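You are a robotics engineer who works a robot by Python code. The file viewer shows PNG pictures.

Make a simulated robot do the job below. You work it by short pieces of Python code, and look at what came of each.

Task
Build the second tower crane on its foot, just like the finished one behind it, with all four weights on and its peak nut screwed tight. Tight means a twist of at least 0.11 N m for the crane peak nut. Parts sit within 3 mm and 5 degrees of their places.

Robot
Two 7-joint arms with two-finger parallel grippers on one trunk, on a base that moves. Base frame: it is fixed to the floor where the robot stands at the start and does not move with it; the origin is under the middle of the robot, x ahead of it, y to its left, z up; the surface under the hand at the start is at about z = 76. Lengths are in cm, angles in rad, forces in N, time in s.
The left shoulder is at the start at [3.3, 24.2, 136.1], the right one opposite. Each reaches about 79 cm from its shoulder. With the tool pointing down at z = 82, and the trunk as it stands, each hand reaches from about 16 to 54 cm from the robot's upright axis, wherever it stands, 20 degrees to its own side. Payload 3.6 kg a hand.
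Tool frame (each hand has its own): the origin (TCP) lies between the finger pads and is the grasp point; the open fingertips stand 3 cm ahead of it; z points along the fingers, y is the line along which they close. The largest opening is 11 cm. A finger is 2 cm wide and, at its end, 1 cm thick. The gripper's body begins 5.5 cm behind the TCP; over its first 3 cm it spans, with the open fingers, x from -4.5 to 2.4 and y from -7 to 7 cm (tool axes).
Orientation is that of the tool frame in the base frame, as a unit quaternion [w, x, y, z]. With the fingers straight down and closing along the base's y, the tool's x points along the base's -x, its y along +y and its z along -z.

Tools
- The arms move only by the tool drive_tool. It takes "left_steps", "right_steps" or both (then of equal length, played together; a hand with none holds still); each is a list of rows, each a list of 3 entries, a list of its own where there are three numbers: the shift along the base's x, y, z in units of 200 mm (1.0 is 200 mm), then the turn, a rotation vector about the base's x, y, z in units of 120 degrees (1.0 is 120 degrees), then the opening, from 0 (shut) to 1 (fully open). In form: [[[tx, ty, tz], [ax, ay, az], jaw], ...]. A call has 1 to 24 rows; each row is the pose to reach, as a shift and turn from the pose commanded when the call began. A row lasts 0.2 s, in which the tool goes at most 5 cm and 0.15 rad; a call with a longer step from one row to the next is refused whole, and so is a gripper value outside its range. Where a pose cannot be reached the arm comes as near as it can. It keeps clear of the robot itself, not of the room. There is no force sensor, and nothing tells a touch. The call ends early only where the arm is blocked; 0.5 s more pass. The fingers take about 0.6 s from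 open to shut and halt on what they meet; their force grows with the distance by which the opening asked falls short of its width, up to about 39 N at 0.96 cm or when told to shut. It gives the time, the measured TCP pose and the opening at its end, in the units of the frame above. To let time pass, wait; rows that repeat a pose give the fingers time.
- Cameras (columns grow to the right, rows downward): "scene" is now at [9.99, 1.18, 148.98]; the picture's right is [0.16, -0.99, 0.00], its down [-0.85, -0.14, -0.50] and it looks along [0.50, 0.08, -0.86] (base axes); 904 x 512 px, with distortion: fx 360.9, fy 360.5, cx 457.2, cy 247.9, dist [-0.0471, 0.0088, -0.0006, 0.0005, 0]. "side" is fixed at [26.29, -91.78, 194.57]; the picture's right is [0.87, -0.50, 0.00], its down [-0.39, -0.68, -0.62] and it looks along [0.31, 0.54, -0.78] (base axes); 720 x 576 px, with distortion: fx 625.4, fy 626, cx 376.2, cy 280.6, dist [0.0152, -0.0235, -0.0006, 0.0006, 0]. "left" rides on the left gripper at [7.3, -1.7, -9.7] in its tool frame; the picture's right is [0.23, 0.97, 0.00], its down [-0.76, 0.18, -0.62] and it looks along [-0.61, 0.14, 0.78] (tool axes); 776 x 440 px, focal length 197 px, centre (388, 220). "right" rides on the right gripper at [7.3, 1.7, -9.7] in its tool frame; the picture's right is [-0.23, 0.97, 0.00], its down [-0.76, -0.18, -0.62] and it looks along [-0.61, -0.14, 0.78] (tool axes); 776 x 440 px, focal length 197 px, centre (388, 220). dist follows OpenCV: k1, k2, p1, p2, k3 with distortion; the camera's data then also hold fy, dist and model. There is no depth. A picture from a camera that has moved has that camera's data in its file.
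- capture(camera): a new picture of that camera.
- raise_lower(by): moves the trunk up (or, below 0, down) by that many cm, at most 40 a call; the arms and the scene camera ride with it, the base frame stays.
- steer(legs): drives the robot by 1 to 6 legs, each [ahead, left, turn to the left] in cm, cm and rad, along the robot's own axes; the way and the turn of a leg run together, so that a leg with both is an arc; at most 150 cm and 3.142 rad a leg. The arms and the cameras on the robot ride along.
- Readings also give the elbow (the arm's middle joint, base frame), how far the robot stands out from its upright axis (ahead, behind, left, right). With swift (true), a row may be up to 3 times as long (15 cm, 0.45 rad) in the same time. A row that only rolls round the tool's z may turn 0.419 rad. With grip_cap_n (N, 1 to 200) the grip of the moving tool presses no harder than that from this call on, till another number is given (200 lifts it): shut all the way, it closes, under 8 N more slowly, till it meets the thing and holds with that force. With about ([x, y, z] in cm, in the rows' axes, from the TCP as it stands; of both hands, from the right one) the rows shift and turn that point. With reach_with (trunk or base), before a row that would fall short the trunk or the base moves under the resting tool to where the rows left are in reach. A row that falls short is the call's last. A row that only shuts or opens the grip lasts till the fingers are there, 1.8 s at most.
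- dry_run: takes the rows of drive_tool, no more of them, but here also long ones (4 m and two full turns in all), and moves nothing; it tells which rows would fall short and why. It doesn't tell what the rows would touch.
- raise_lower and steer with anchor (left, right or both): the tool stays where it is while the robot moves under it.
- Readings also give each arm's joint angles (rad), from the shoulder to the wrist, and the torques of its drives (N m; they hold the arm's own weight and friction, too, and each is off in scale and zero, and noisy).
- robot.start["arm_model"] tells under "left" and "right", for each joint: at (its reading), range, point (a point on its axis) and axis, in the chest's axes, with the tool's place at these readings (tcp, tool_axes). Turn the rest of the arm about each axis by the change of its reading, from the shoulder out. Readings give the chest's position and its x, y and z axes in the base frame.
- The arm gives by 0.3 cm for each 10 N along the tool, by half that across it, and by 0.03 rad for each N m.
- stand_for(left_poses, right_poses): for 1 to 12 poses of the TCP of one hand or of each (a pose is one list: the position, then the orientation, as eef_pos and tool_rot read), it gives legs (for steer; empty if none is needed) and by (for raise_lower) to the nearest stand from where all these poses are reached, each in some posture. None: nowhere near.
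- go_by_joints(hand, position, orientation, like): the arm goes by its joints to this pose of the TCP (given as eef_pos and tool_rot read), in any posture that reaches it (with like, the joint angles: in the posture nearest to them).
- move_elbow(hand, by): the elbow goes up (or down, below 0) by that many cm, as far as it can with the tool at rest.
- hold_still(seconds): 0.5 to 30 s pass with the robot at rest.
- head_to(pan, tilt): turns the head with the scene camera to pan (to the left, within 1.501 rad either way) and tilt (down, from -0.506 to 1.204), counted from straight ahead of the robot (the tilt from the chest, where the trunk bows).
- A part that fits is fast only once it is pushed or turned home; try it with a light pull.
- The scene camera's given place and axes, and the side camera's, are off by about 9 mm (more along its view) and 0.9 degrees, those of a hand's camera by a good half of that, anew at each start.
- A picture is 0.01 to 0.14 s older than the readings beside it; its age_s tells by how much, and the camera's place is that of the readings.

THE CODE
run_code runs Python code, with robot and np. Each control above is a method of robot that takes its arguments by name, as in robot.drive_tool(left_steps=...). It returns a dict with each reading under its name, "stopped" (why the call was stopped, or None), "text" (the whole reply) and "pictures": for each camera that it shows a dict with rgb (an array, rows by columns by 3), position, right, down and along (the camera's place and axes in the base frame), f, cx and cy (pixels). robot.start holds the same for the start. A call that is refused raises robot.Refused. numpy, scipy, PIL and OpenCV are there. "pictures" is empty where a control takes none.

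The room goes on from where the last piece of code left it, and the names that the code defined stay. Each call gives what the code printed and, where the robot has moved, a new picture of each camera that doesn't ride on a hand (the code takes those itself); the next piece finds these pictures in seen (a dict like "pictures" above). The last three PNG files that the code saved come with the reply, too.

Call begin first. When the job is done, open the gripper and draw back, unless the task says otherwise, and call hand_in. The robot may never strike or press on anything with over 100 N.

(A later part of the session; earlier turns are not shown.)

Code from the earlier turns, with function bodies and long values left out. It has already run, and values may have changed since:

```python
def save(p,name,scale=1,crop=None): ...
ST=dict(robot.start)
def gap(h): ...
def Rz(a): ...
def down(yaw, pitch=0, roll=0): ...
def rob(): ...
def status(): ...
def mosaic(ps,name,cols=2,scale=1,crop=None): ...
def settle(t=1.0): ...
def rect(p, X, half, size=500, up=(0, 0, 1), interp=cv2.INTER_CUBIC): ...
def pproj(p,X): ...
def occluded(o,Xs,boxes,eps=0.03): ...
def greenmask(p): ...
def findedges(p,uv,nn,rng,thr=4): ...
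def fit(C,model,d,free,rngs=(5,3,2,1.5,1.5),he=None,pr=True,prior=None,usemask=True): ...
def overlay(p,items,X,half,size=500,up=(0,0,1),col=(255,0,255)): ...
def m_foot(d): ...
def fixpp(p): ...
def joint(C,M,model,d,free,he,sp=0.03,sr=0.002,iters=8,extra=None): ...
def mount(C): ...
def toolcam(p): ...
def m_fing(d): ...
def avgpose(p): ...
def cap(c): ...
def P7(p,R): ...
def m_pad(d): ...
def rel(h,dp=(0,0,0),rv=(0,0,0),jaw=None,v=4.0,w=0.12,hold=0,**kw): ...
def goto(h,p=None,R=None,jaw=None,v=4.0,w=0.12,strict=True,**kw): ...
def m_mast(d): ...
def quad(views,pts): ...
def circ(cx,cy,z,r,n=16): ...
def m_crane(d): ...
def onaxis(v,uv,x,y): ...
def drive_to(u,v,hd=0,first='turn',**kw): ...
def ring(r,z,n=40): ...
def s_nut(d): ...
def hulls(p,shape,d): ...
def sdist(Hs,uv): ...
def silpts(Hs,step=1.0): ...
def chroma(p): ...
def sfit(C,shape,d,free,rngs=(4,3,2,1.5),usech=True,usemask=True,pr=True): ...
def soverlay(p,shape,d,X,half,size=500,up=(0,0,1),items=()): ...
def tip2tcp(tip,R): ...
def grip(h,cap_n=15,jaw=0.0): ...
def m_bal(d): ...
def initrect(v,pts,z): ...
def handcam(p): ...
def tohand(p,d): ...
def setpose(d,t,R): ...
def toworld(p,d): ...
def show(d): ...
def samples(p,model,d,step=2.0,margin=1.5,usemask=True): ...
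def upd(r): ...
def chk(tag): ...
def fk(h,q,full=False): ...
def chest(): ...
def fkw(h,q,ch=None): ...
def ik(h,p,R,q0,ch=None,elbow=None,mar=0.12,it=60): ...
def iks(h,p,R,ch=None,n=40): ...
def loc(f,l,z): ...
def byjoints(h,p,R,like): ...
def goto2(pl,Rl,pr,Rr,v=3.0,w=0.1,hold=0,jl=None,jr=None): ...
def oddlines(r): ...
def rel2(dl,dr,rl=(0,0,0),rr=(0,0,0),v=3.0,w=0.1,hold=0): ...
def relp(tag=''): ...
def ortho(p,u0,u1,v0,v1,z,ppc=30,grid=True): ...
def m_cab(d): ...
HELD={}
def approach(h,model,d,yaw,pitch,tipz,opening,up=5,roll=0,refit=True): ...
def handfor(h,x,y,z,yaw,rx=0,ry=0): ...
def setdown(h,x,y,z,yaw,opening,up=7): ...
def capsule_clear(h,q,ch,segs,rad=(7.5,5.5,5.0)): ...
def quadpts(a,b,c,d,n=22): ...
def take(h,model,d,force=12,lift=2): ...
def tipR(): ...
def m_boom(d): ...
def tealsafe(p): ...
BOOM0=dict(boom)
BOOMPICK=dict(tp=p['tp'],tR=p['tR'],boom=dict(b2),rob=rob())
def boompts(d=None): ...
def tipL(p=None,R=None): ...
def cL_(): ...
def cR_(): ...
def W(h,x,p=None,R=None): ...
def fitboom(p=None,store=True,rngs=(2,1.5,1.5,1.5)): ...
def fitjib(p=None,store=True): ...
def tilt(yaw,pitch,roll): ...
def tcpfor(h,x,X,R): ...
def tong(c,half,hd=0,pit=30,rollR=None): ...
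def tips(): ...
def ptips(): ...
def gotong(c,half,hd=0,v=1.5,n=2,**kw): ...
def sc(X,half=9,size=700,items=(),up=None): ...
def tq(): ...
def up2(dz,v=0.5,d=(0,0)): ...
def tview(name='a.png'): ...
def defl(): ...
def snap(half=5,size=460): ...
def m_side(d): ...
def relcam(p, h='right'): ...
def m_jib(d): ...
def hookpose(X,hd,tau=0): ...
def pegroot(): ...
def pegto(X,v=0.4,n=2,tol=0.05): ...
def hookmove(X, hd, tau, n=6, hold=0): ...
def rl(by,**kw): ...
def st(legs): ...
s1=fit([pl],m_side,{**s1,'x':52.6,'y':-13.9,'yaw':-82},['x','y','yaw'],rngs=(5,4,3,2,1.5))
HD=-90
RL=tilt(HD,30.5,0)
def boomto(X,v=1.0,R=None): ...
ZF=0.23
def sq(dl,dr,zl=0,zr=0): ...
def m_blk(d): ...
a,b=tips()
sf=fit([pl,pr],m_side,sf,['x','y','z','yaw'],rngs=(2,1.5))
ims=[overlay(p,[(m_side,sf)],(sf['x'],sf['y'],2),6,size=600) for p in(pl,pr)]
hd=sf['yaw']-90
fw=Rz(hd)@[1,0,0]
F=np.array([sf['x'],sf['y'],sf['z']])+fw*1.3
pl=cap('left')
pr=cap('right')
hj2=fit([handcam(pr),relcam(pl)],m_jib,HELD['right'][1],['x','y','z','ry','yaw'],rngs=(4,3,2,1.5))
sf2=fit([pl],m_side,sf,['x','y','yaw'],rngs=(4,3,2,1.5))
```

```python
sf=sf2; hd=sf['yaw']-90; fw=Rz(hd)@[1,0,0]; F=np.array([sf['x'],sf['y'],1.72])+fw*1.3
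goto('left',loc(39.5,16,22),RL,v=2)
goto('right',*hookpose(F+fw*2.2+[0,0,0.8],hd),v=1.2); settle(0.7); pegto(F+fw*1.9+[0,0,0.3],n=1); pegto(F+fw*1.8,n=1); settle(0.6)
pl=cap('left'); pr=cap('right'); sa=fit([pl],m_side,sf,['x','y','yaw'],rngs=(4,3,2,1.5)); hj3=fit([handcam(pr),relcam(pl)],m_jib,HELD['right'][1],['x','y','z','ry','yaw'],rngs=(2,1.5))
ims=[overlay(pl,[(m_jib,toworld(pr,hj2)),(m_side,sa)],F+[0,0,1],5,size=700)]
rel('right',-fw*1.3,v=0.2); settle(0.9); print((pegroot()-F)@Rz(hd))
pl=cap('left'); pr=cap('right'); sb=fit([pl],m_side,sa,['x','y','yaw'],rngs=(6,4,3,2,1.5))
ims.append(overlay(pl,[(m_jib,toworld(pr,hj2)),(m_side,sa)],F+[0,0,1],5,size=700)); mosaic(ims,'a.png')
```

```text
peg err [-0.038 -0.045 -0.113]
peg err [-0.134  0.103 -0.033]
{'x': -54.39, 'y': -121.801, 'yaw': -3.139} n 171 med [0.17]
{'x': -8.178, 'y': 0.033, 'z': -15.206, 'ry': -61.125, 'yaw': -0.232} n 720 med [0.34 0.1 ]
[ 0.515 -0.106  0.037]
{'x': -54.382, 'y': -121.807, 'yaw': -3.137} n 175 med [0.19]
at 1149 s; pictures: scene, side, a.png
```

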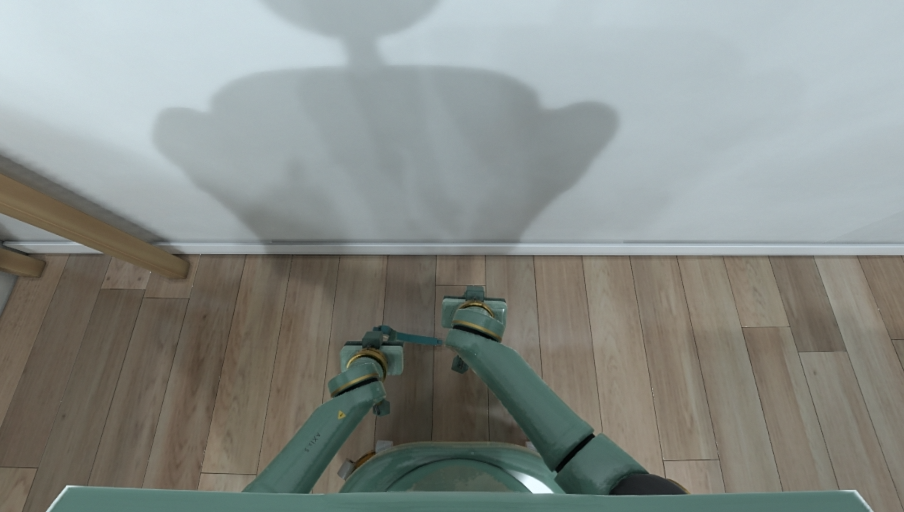

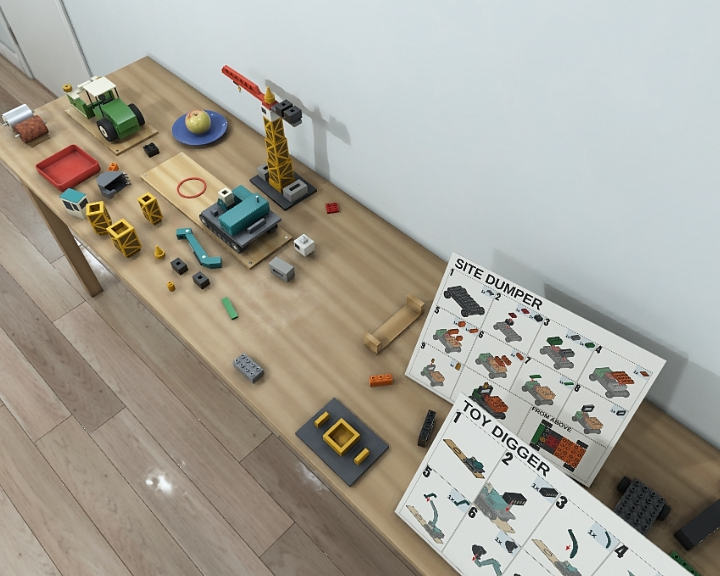

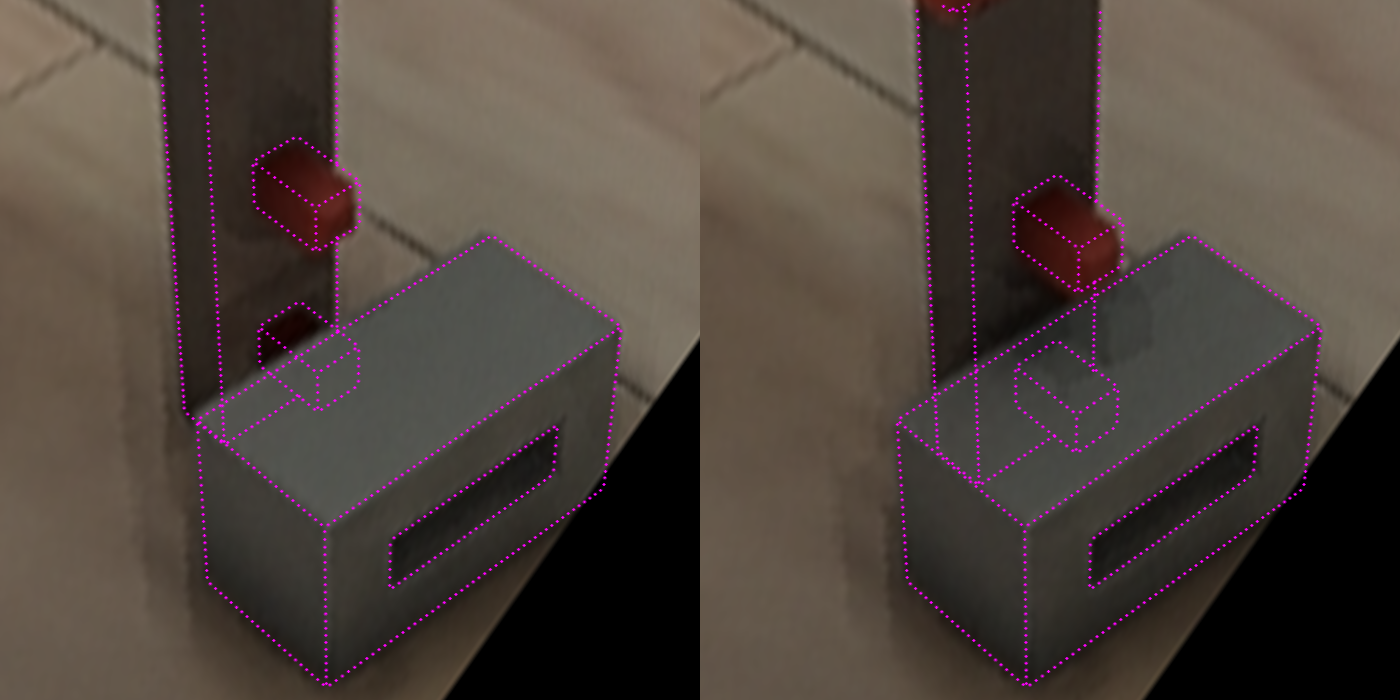

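```python
rel('right',-fw*1.2+Rz(hd)@[0,0.12,0],v=0.25); settle(0.8); print((pegroot()-F)@Rz(hd))
pl=cap('left'); sb=fit([pl],m_side,{**sa,'y':sa['y']+0.6},['x','y','yaw'],rngs=(6,4,3,2,1.5)); ims=[rect(pl,F-fw+[0,0,1],6,500)]
X1=pegroot(); hookmove(X1-fw*0.8+[0,0,0.7],hd,10,n=12); ims.append(rect(cap('left'),F-fw+[0,0,1],6,500))
goto('left',loc(39.5,22,26),RL,v=2)
hookmove(X1-fw*5+[0,0,1.6],hd,25,n=14); ims.append(sc(pegroot(),size=500))
mosaic(ims,'a.png',cols=3); status()
```

```text
[-0.846  0.022  0.086]
{'x': -54.309, 'y': -120.881, 'yaw': -3.077} n 143 med [0.23]
peg [ -54.459 -121.644    2.434] gap 1.55
peg [ -54.06  -117.42     3.436] gap 1.55
t 1160.4 robot [-51.424 -76.843 -90.339] chest [-51.629 -95.163  89.22 ] travel [-0.5, 75.8]
left [ -29.721 -116.606   26.04 ] z [-0.001 -0.508 -0.862] y [ 1.     0.002 -0.002] gap 2.95 elbow [-19.293 -86.499  60.03 ] q [0.082, 0.297, -0.419, 1.557, -0.183, -0.679, 0.953]
right [ -54.508 -128.352   27.06 ] z [-0.014 -0.063 -0.998] y [ 0.998 -0.059 -0.011] gap 1.55 elbow [ -66.56  -104.119   59.08 ] q [0.698, -0.265, -0.361, 0.935, 0.134, -1.351, 0.934]
at 1160 s; pictures: scene, side, a.png
```

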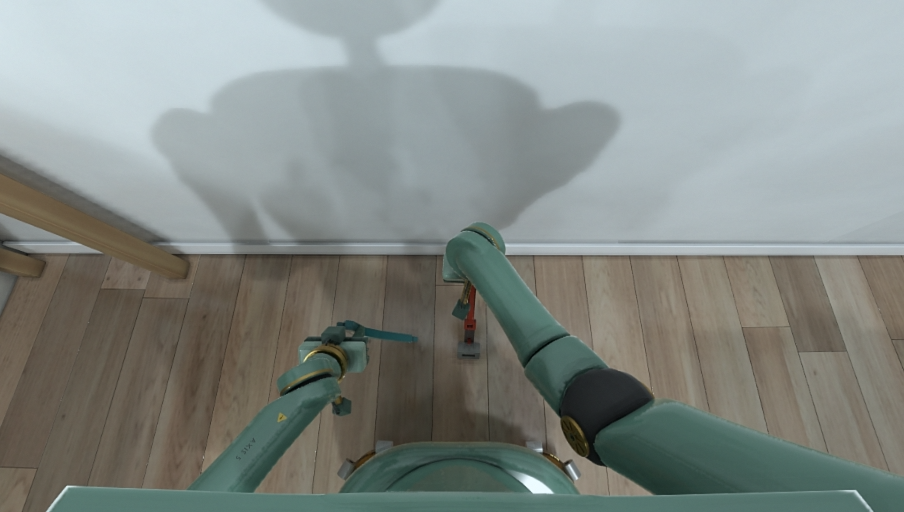

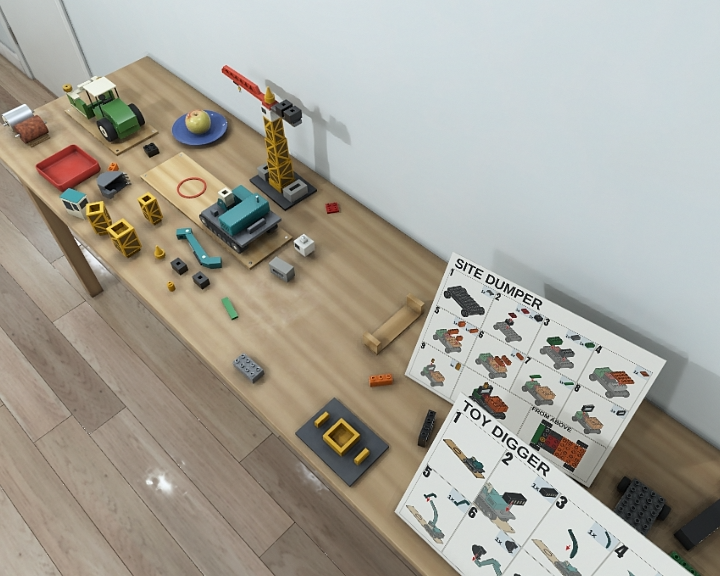

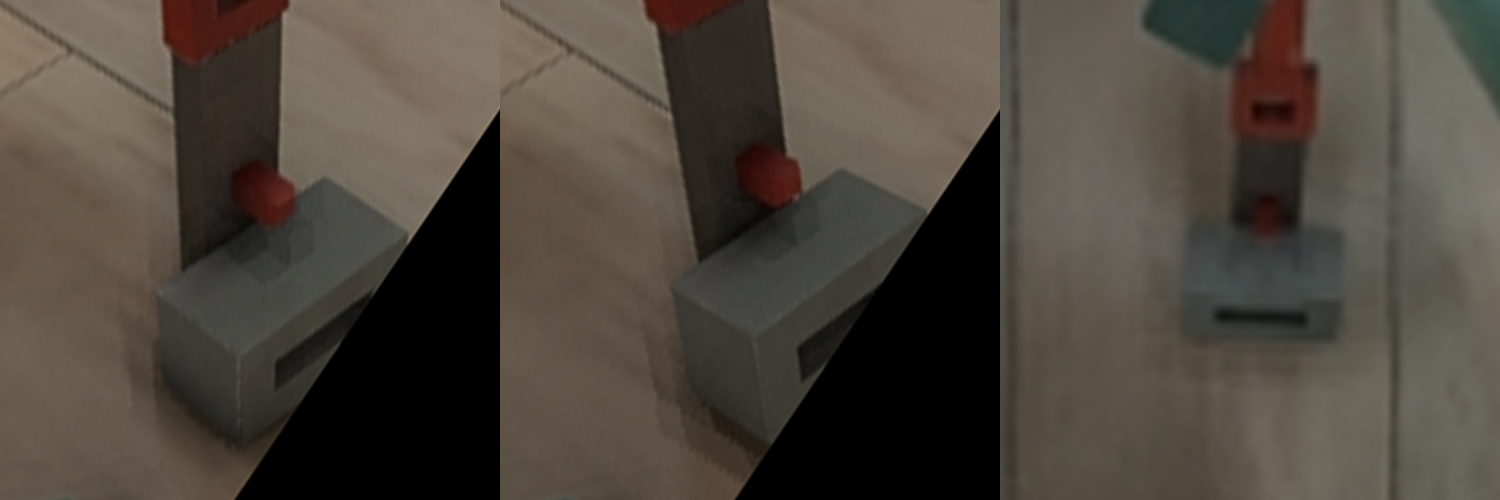

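```python
hookmove(loc(36,-4,6),rob()[2],36,n=14); ims=[sc(pegroot(),7,400)]
st([[-15,0,0]]); ims.append(sc(pegroot(),7,400))
mosaic(ims,'a.png',cols=3); status()
```

```text
peg [ -55.826 -112.563    6.   ] gap 1.55
peg [-55.616 -97.672   5.95 ] 2.95 1.55 elb [-66.205 -92.527  60.43 ] [-51.378 -61.506 -90.281]
t 1166.3 robot [-51.378 -61.506 -90.281] chest [-51.529 -80.199  89.18 ] travel [-0.5, 75.8]
left [ -29.637 -101.761   26.02 ] z [-0.001 -0.507 -0.862] y [ 1.    -0.    -0.001] gap 2.95 elbow [-19.505 -71.46   60.31 ] q [0.082, 0.297, -0.419, 1.557, -0.183, -0.679, 0.953]
right [ -55.768 -112.909   27.06 ] z [ 0.001  0.127 -0.992] y [ 1.    -0.006  0.   ] gap 1.55 elbow [-66.205 -92.527  60.43 ] q [0.803, -0.281, -0.251, 0.808, 0.279, -1.51, 0.833]
at 1166 s; pictures: scene, side, a.png
```

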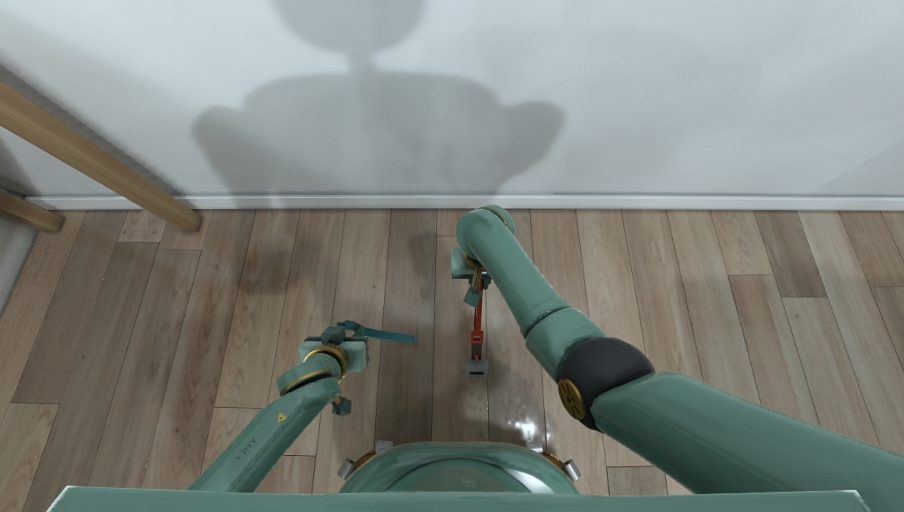

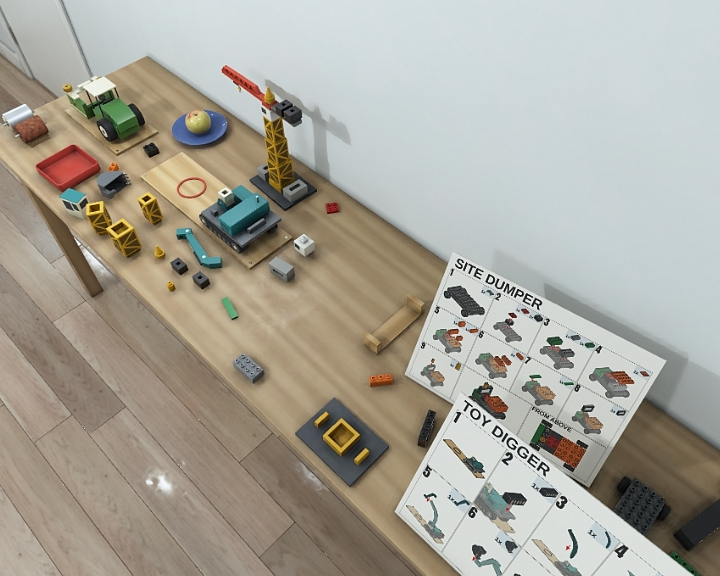

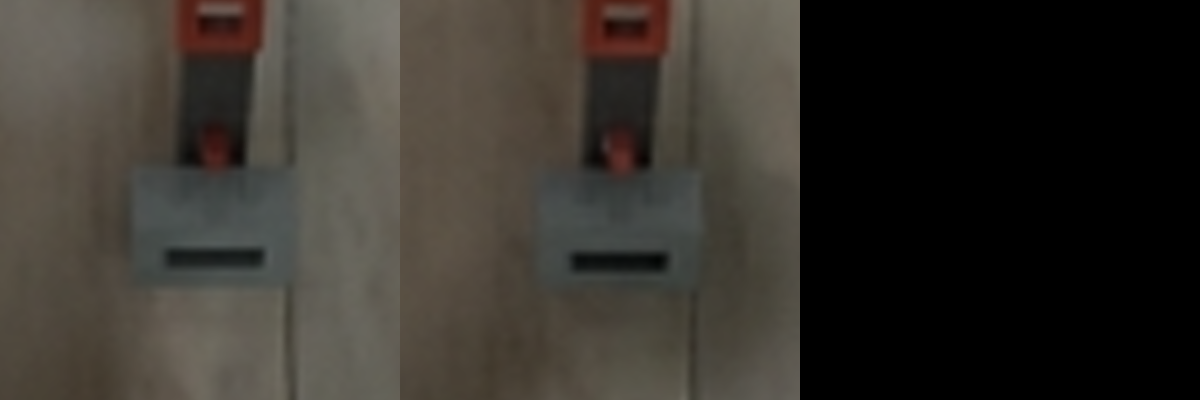

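```python
print(ST['stands out'])
st([[-30,7,0]]); ims=[sc(pegroot(),7,400)]
st([[0,0,0.78]]); ims.append(sc(pegroot(),7,400))
st([[0,0,float(np.radians(-rob()[2]))]]); ims.append(sc(pegroot(),7,400))
mosaic(ims,'a.png',cols=3); status(); print(ST['stands out'])
```

```text
[59.7, 32.1, 39.2, 30.8]
peg [-48.566 -67.363   6.014] 2.95 1.55 elb [-59.418 -62.154  60.49 ] [-44.03  -31.284 -90.51 ]
peg [-21.601 -59.827   5.806] 2.95 1.55 elb [-33.145 -63.64   60.31 ] [-44.247 -31.207 -45.19 ]
peg [ -8.241 -35.229   5.866] 2.95 1.55 elb [-13.376 -45.905  60.27 ] [-44.125 -31.422   0.704]
t 1174.8 robot [-44.125 -31.422   0.704] chest [-25.962 -31.287  89.21 ] travel [-0.5, 75.8]
left [-4.715 -9.13  26.24 ] z [ 0.508  0.006 -0.862] y [-0.013  1.    -0.001] gap 2.95 elbow [-35.185   0.865  59.88 ] q [0.082, 0.297, -0.419, 1.557, -0.183, -0.679, 0.953]
right [  7.003 -35.101  26.97 ] z [-0.127 -0.002 -0.992] y [-0.011  1.    -0.   ] gap 1.55 elbow [-13.376 -45.905  60.27 ] q [0.806, -0.281, -0.251, 0.805, 0.279, -1.506, 0.833]
[59.7, 32.2, 39.1, 30.8]
at 1175 s; pictures: scene, side, a.png
```

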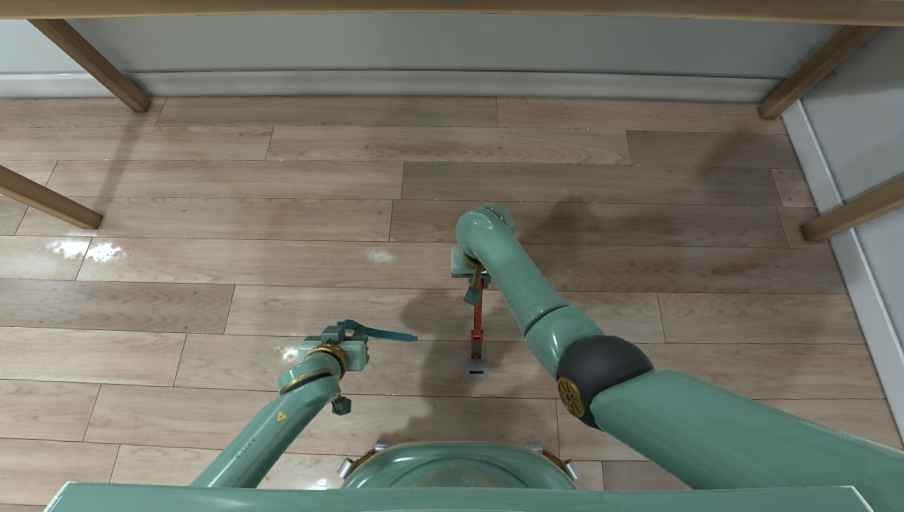

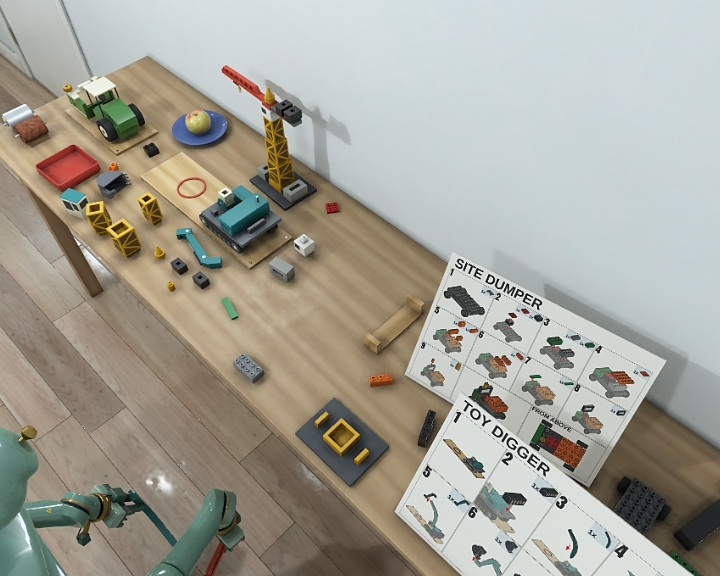

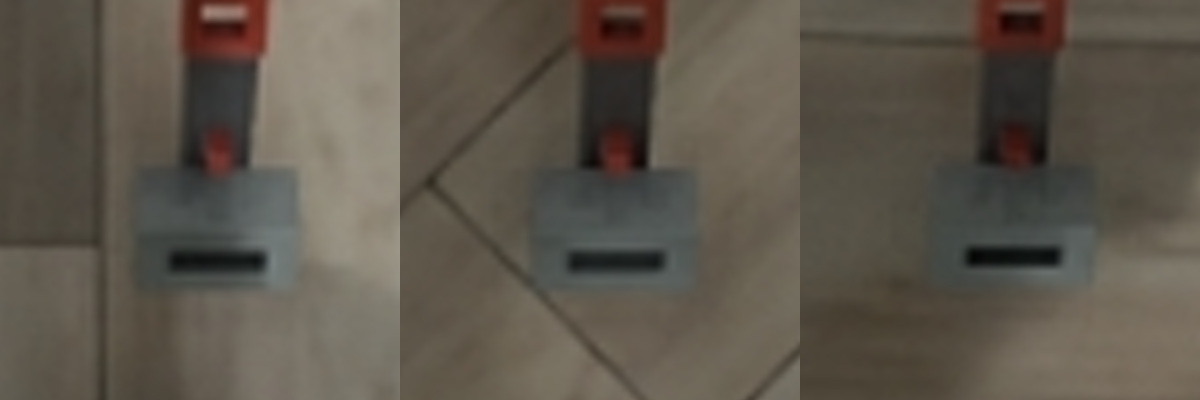

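```python
ims=[]
rel2((1,0,14),(-1,-5,22),v=1.5); settle(0.6); print(pegroot()); ims.append(sc(pegroot(),7,400))
r=rl(13); ims.append(sc(pegroot(),7,400))
mosaic(ims,'a.png',cols=3); status(); print(ST['stands out'])
```

```text
[ -9.084 -40.21   27.866]
peg [ -9.313 -40.063  40.976] 2.95 1.55 elb [ -5.143 -65.289  84.85 ] chest [-32.245 -31.352 102.15 ]
t 1183.2 robot [-44.125 -31.422   0.704] chest [-32.245 -31.352 102.15 ] travel [-13.5, 62.8]
left [-3.738 -9.147 53.09 ] z [ 0.508  0.008 -0.861] y [-0.016  1.     0.   ] gap 2.95 elbow [-41.87   -4.003  72.09 ] q [-0.117, 0.11, -0.154, 2.042, 0.264, -1.237, 0.56]
right [  5.973 -39.942  62.05 ] z [-0.129 -0.002 -0.992] y [-0.011  1.    -0.   ] gap 1.55 elbow [ -5.143 -65.289  84.85 ] q [1.311, 0.415, -1.417, 1.581, 1.731, -1.855, 1.733]
[58.2, 32.2, 32.6, 40.8]
at 1183 s; pictures: scene, side, a.png
```

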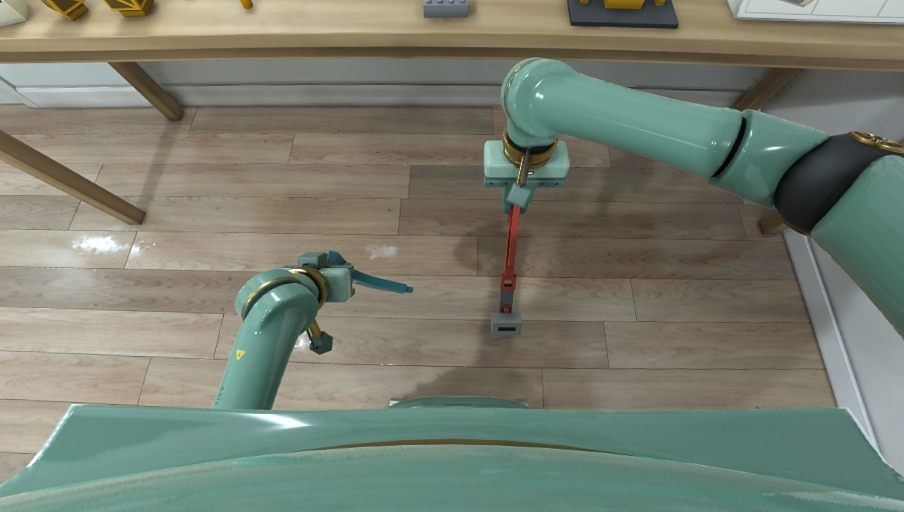

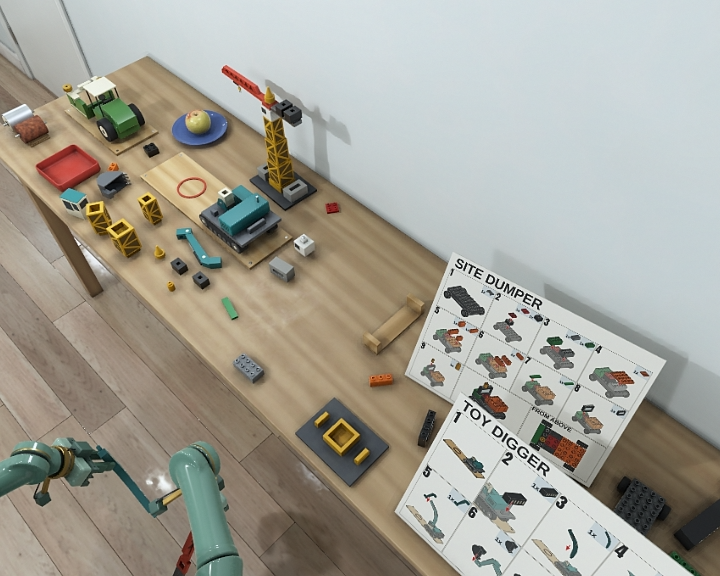

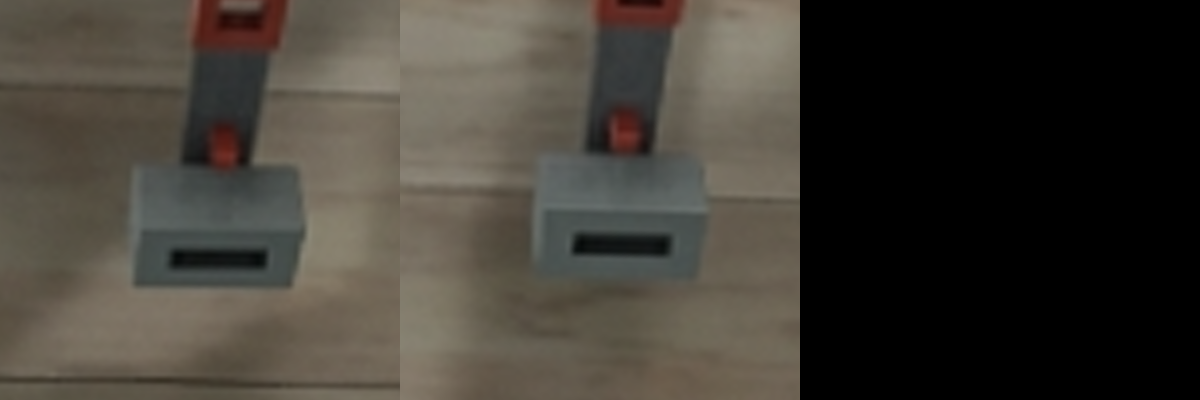

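```python
ims=[]; upd(robot.head_to(pan=0,tilt=0.98))
rel2((1,0,10),(0,0,8),v=1.5); settle(0.6); r=rl(13); ims.append(sc(pegroot(),7,400))
ok=not oddlines(r)
if ok: ok=rel2((1,0,10),(0,0,6),v=1.5); settle(0.6)
if ok: r=rl(13); ims.append(sc(pegroot(),7,400)); ok=not oddlines(r)
if ok: rel2((0,0,7),(0,0,2),v=1.5); settle(0.6); ims.append(sc(pegroot(),7,400))
mosaic(ims,'a.png',cols=3); status(); print(ST['stands out'],pegroot(),tipL())
```

```text
peg [ -9.186 -40.172  61.886] 2.95 1.55 elb [ -5.83  -64.253 107.78 ] chest [-37.671 -31.346 115.01 ]
peg [ -9.148 -40.184  80.786] 2.95 1.55 elb [ -8.758 -62.919 126.18 ] chest [-41.334 -31.46  128.02 ]
t 1197.8 robot [-44.125 -31.422   0.704] chest [-41.36  -31.441 128.07 ] travel [-39.5, 36.8]
left [ -1.796  -9.124 106.04 ] z [ 0.51   0.007 -0.86 ] y [-0.014  1.     0.   ] gap 2.95 elbow [-24.346  13.059 109.72 ] q [0.679, 0.764, -0.668, 2.342, 1.463, -2.272, 1.796]
right [  6.015 -40.08  103.99 ] z [-0.125 -0.002 -0.992] y [-0.009  1.    -0.001] gap 1.55 elbow [ -8.784 -62.764 127.49 ] q [1.639, 0.339, -1.728, 1.361, 2.26, -1.785, 1.564]
[58.1, 32.2, 52.0, 38.8] [ -9.189 -40.186  82.856] [  0.448 -20.815  86.808]
at 1198 s; pictures: scene, side, a.png
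```

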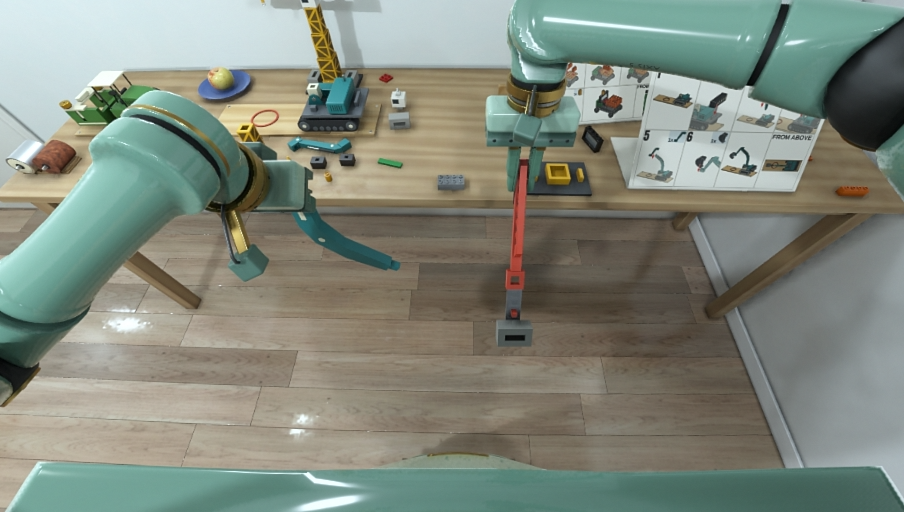

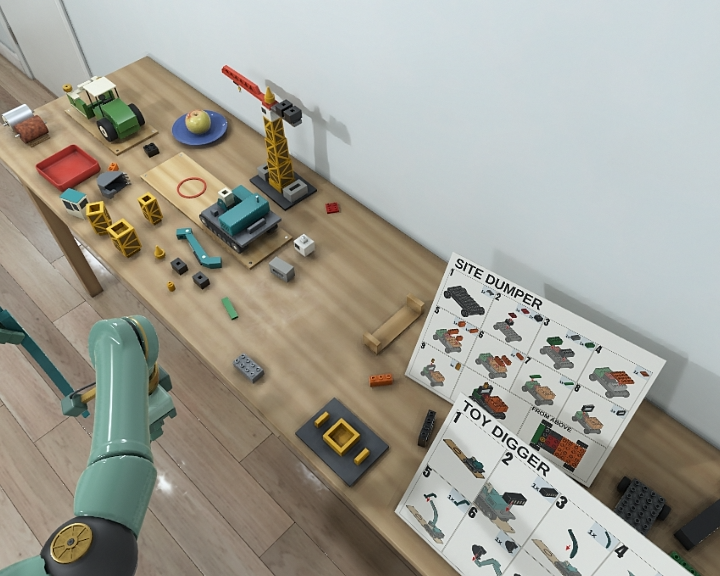

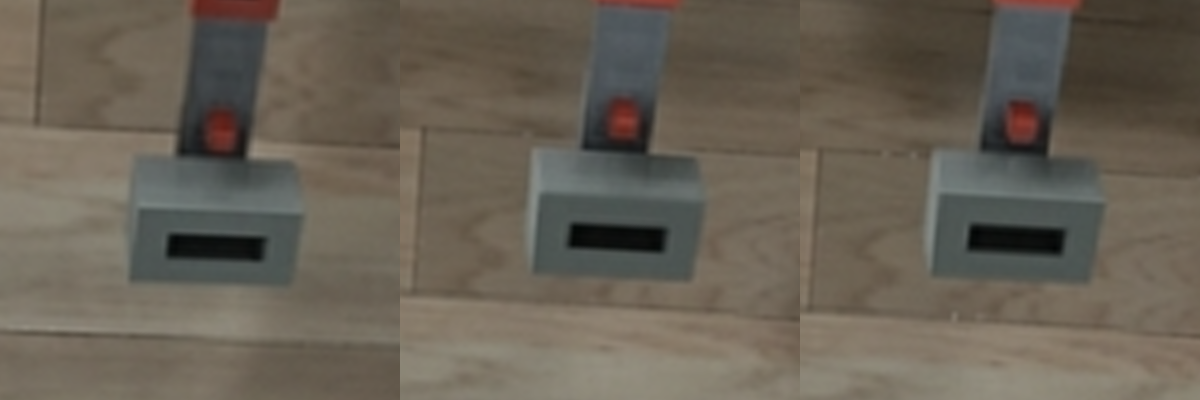

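```python
pl=cap('left'); pr=cap('right')
hj2=fit([handcam(pr),relcam(pl)],m_jib,HELD['right'][1],['x','y','z','ry','yaw'],rngs=(5,4,3,2,1.5)); HELD['right']=(m_jib,hj2); print(pegroot())
rel('right',(0,0,1),v=1)
drive_to(-1,-22,0.7); settle(1.0); print(pegroot(),tipL()); save(sc(pegroot(),10,600),'a.png')
```

```text
{'x': -8.232, 'y': 0.061, 'z': -15.185, 'ry': -60.187, 'yaw': -0.297} n 346 med [0.27]
[ -9.336 -40.133  82.956]
robot at [ -1.651 -22.093   0.704]
[ 33.416 -30.68   84.056] [ 43.225 -11.413  86.826]
at 1205 s; pictures: scene, side, a.png
```

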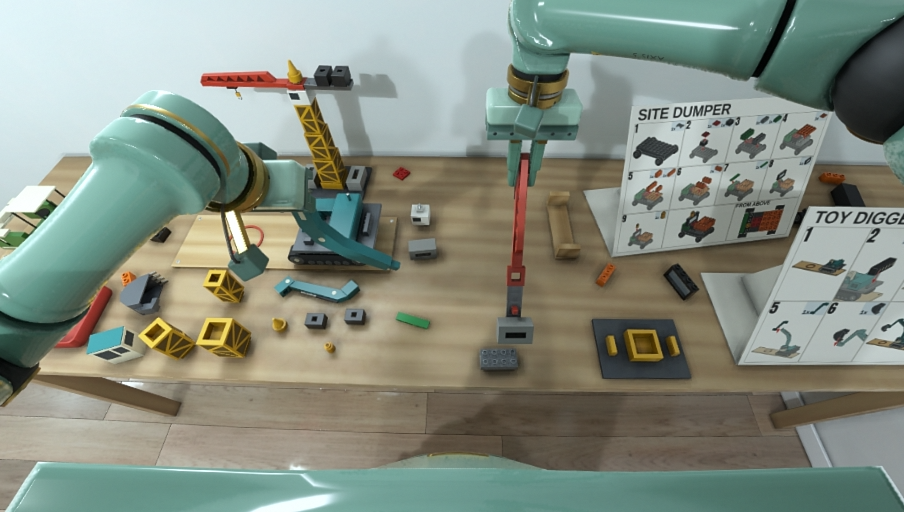

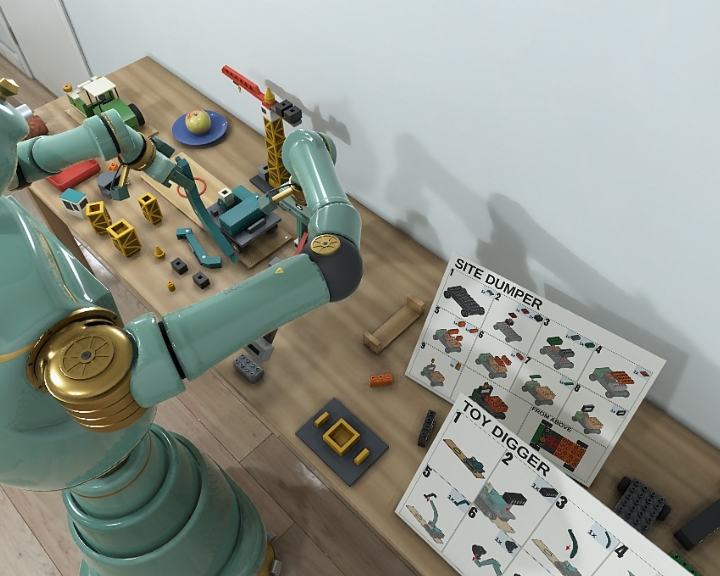

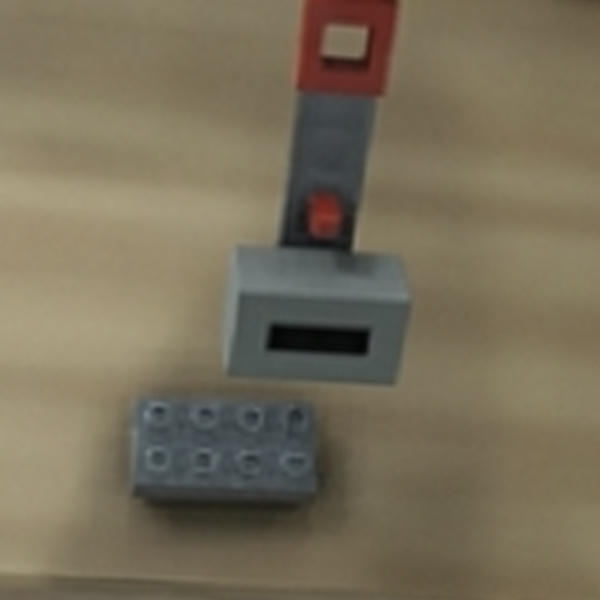

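```python
hookmove([42,-33,81],0,24,n=14); hookmove([50,-34.3,79.0],0,10,n=14)
goto('left',(38,-12,100),tilt(0,31,0),v=2); settle(1.2)
pl=cap('left'); pr=cap('right')
hj2=fit([handcam(pr),relcam(pl)],m_jib,HELD['right'][1],['x','y','z','ry','yaw'],rngs=(5,4,3,2,1.5)); HELD['right']=(m_jib,hj2); print(pegroot())
hookmove([50,-34.3,78.2],0,1,n=10); pegto([50,-34.3,77.7],v=0.2,n=2,tol=0.04); settle(0.5)
pl=cap('left'); pr=cap('right'); s2=fit([pl],m_side,{**s1,'x':48.7,'y':-34.3,'yaw':-90},['x','y','yaw'],rngs=(5,4,3,2,1.5))
mosaic([overlay(pl,[(m_jib,toworld(pr,hj2)),(m_side,s2)],pegroot()+[0,0,2],6,size=700),sc(pegroot())],'a.png')
```

```text
peg [ 41.949 -32.925  81.099] gap 1.55
peg [ 49.838 -34.371  78.784] gap 1.55
{'x': -8.198, 'y': 0.06, 'z': -15.102, 'ry': -61.808, 'yaw': -0.255} n 643 med [0.24 0.12]
[ 50.137 -34.432  78.817]
peg [ 50.059 -34.097  78.127] gap 1.55
peg err [-0.035 -0.07   0.014]
{'x': 48.431, 'y': -34.482, 'yaw': -89.688} n 145 med [0.19]
at 1223 s; pictures: scene, side, a.png
```

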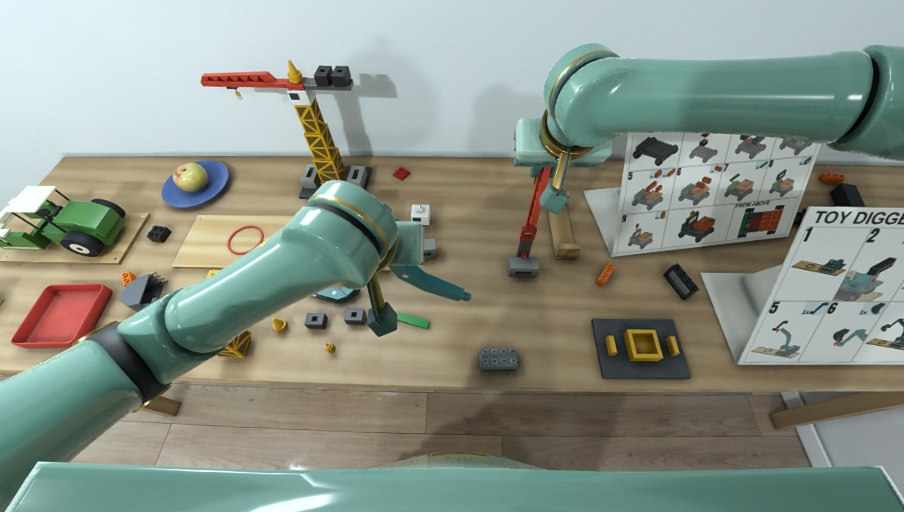

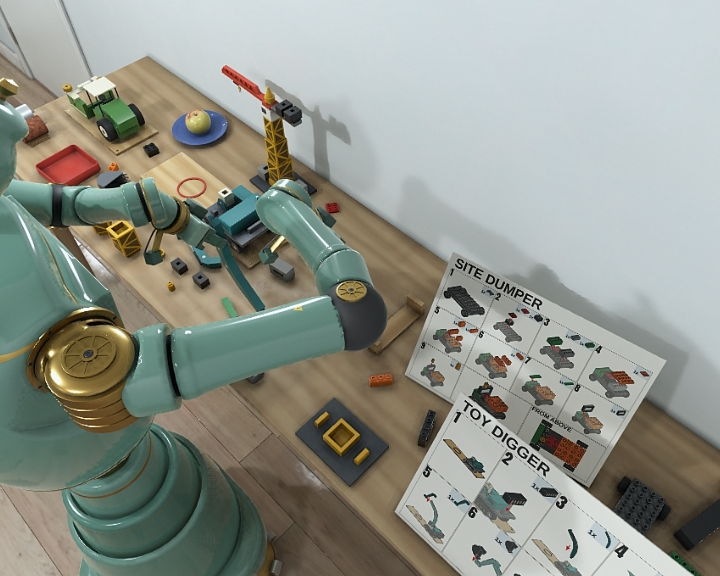

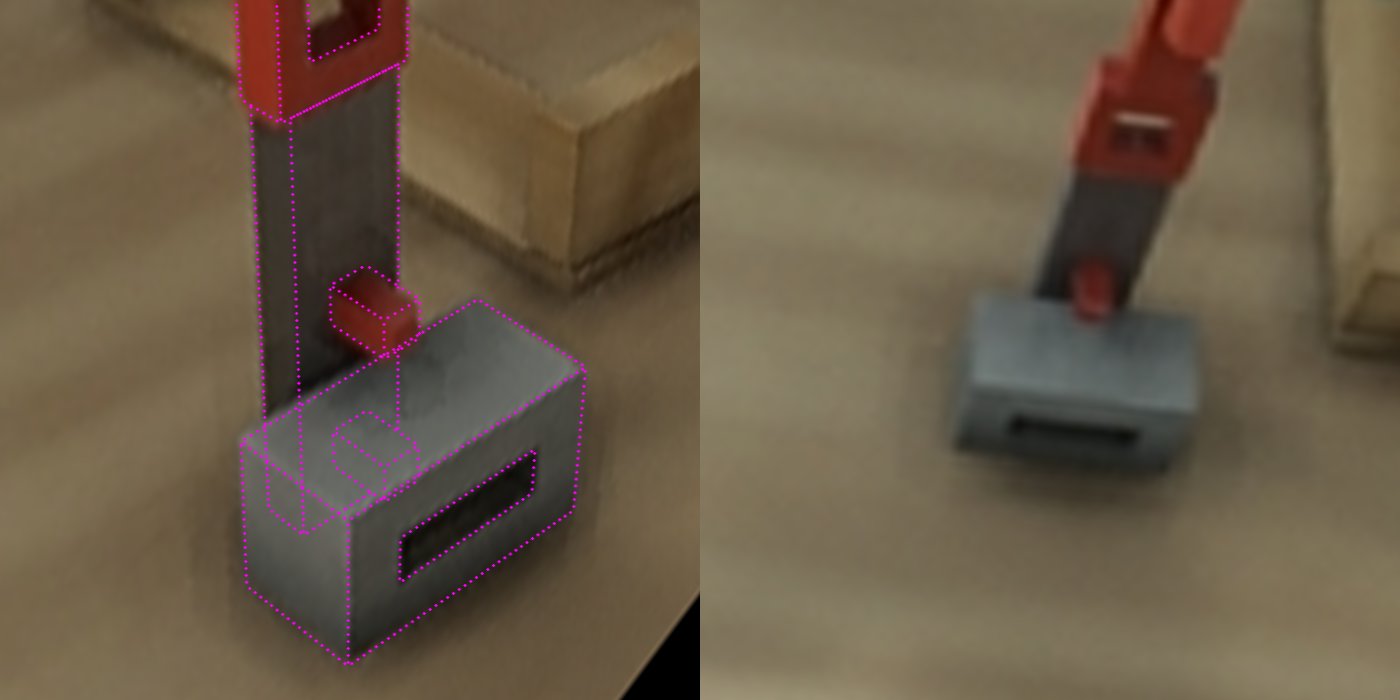

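```python
rel('right',(1.0,0,-0.03),v=0.25); settle(0.5); print(pegroot()); rel('right',(1.4,0,0),v=0.3); settle(0.9); print(pegroot())
pl=cap('left'); pr=cap('right'); s2b=fit([pl],m_side,s2,['x','y','yaw'],rngs=(5,4,3,2,1.5))
save(overlay(pl,[(m_jib,toworld(pr,hj2)),(m_side,s2)],pegroot()+[-1,0,2],6,size=700),'a.png')
```

```text
[ 50.8   -34.227  77.734]
[ 52.288 -34.39   77.724]
{'x': 48.437, 'y': -34.481, 'yaw': -89.545} n 142 med [0.19]
at 1227 s; pictures: scene, side, a.png
```

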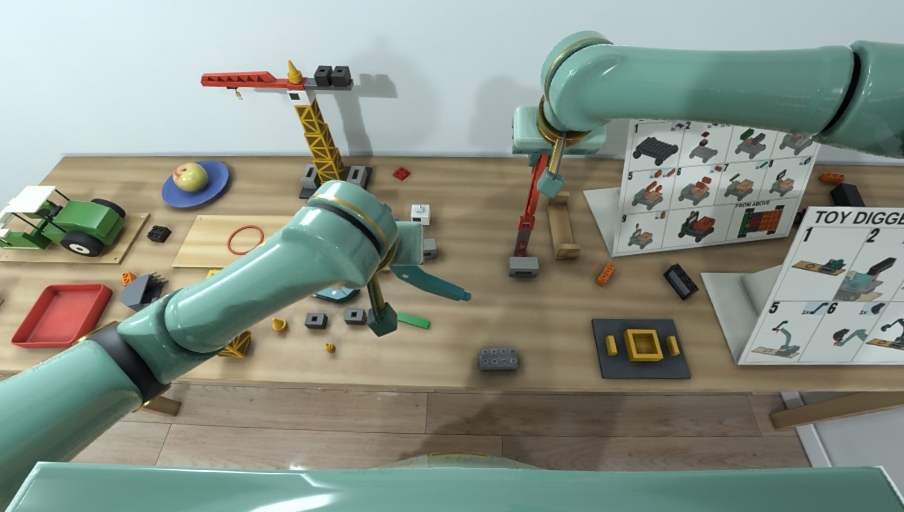

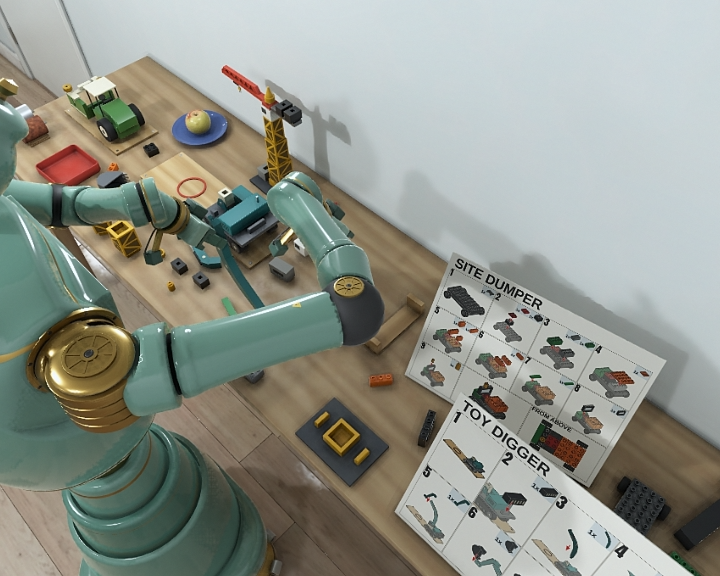

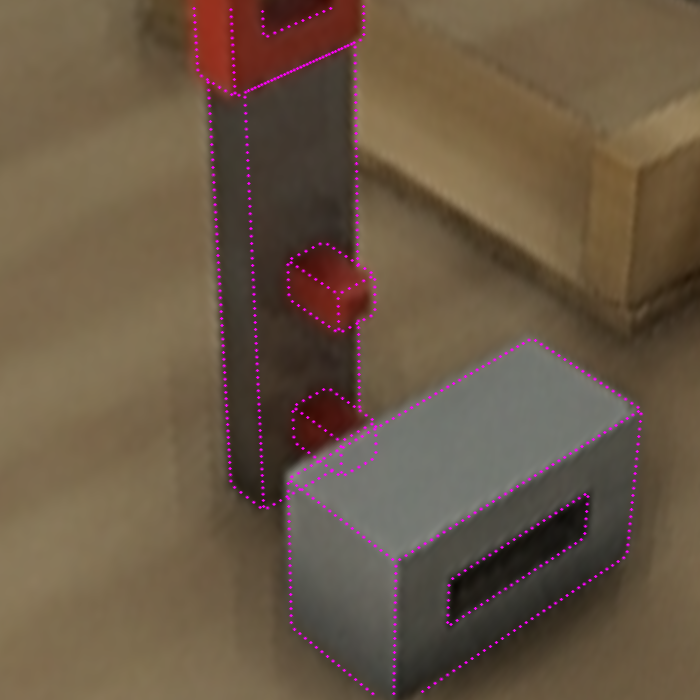

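```python
rel('right',(0.3,0,7),v=1.5); goto('right',(44,-46,116),tilt(0,30,0),v=2.5); goto('left',(42.5,-7,113),tilt(0,30,0),v=2.5)
drive_to(-13,-27.4,0); upd(robot.head_to(pan=0,tilt=0.95)); status()
for h in('left','right'):
    r=upd(robot.move_elbow(hand=h,by=25 if h=='left' else 6)); print(oddlines(r))
status()
```

```text
robot at [-12.881 -27.391   0.131]
t 1235.4 robot [-12.869 -27.384   0.131] chest [-10.303 -27.269 128.32 ] travel [-39.6, 36.7]
left [ 31.327 -12.558 113.18 ] z [ 0.498 -0.003 -0.867] y [0.011 1.    0.003] gap 2.95 elbow [ 16.2    13.483 117.59 ] q [1.19, 0.634, -1.007, 2.241, 1.822, -2.431, 2.185]
right [ 32.094 -51.64  115.74 ] z [ 0.503 -0.005 -0.864] y [0.013 1.    0.002] gap 1.55 elbow [  9.127 -77.066 131.37 ] q [1.857, 1.056, -1.66, 2.248, 1.719, -1.672, 1.751]
[]
[]
t 1238.4 robot [-12.872 -27.394   0.131] chest [-10.273 -27.31  128.27 ] travel [-39.6, 36.7]
left [ 31.07  -12.511 113.27 ] z [ 0.498 -0.003 -0.867] y [0.011 1.    0.003] gap 2.95 elbow [ 14.668  12.372 142.71 ] q [2.279, 0.59, -2.222, 2.241, 1.597, -1.237, 2.035]
right [ 32.166 -51.714 115.87 ] z [ 0.505 -0.007 -0.863] y [0.014 1.    0.   ] gap 1.55 elbow [  8.33 -76.08 137.07] q [2.217, 0.997, -2.08, 2.25, 1.681, -1.417, 1.719]
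at 1238 s; pictures: scene, side
```

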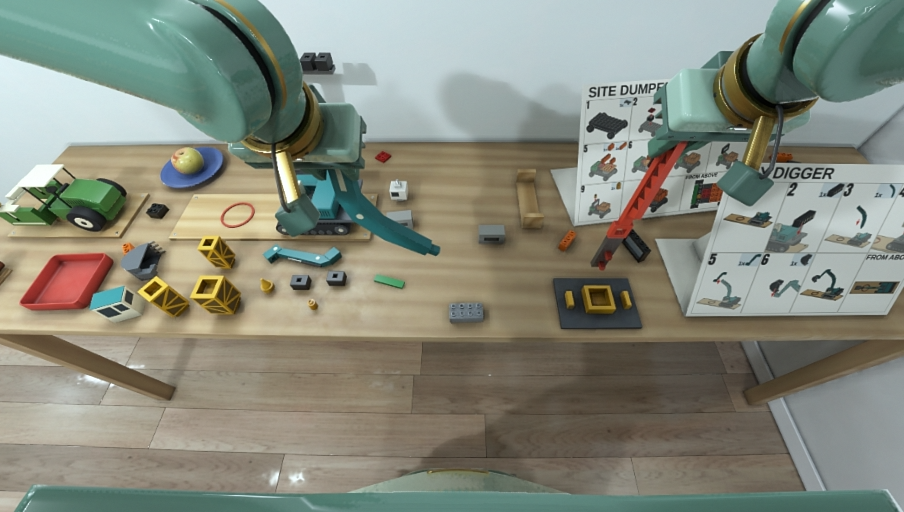

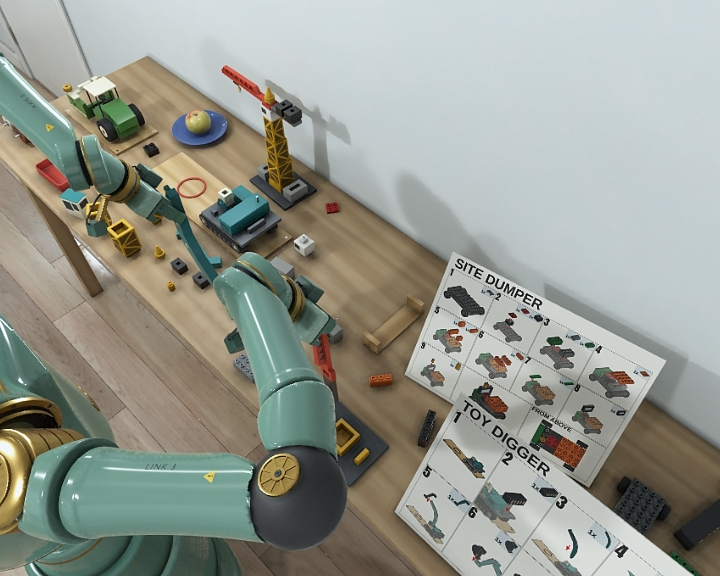

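```python
for yaw,pit in [(0,0),(-45,0),(-90,-5),(-150,-5),(153.3,-5)]:
    goto('left',(31,-12,113),down(yaw,pit),v=2.5,w=0.1)
print(gap('left'),tipL(),ST['left_joint angles'])
goto('left',(38,-16,100),down(153.3,-55),v=2.5,w=0.08)
goto('left',(47.2,-23.6,86),down(153.3,-60),v=2,w=0.08); settle(1.2)
pl=cap('left'); pr=cap('right'); print({k:round(BOOM0[k],2) for k in('x','y','z','yaw')},BOOMPICK['tp'] if isinstance(BOOMPICK,dict) else BOOMPICK)
hb=fit([tealsafe(handcam(pl)),relcam(tealsafe(pr),'left')],m_boom,HELD['left'][1],['x','y','z','yaw','ry','rx'],rngs=(4,3,2,1.5)); HELD['left']=(m_boom,hb)
wb=toworld(pl,hb); show(wb)
mosaic([overlay(p,[(m_boom,wb)],(58,-25,84),14,size=700) for p in(pl,pr)],'a.png'); status()
```

```text
2.95 [44.813 -5.85  96.248] [1.62, 0.702, -1.414, 1.941, 2.215, -2.018, -1.7]
{'x': 56.95, 'y': -24.95, 'z': 77.77, 'yaw': -0.08} [ 47.35  -23.736  78.732]
{'x': -3.703, 'y': -2.778, 'z': -8.765, 'yaw': -155.453, 'ry': -61.563, 'rx': -4.413} n 396 med [0.12 0.21]
{'x': 57.262, 'y': -25.286, 'z': 84.799, 'yaw': -2.218, 'rx': 4.281, 'ry': -0.442}
t 1255.6 robot [-12.872 -27.394   0.131] chest [-10.165 -27.332 128.4  ] travel [-39.6, 36.7]
left [ 47.564 -23.514  85.98 ] z [ 0.772 -0.392 -0.5  ] y [-0.45  -0.893  0.006] gap 2.95 elbow [ 13.442   2.206 106.3  ] q [0.815, 0.264, -1.262, 1.107, 0.016, -0.464, -1.941]
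right [ 32.2   -51.672 115.89 ] z [ 0.503 -0.007 -0.864] y [0.014 1.    0.001] gap 1.55 elbow [  8.304 -76.27  137.57 ] q [2.215, 0.997, -2.079, 2.248, 1.682, -1.419, 1.719]
at 1256 s; pictures: scene, side, a.png
```

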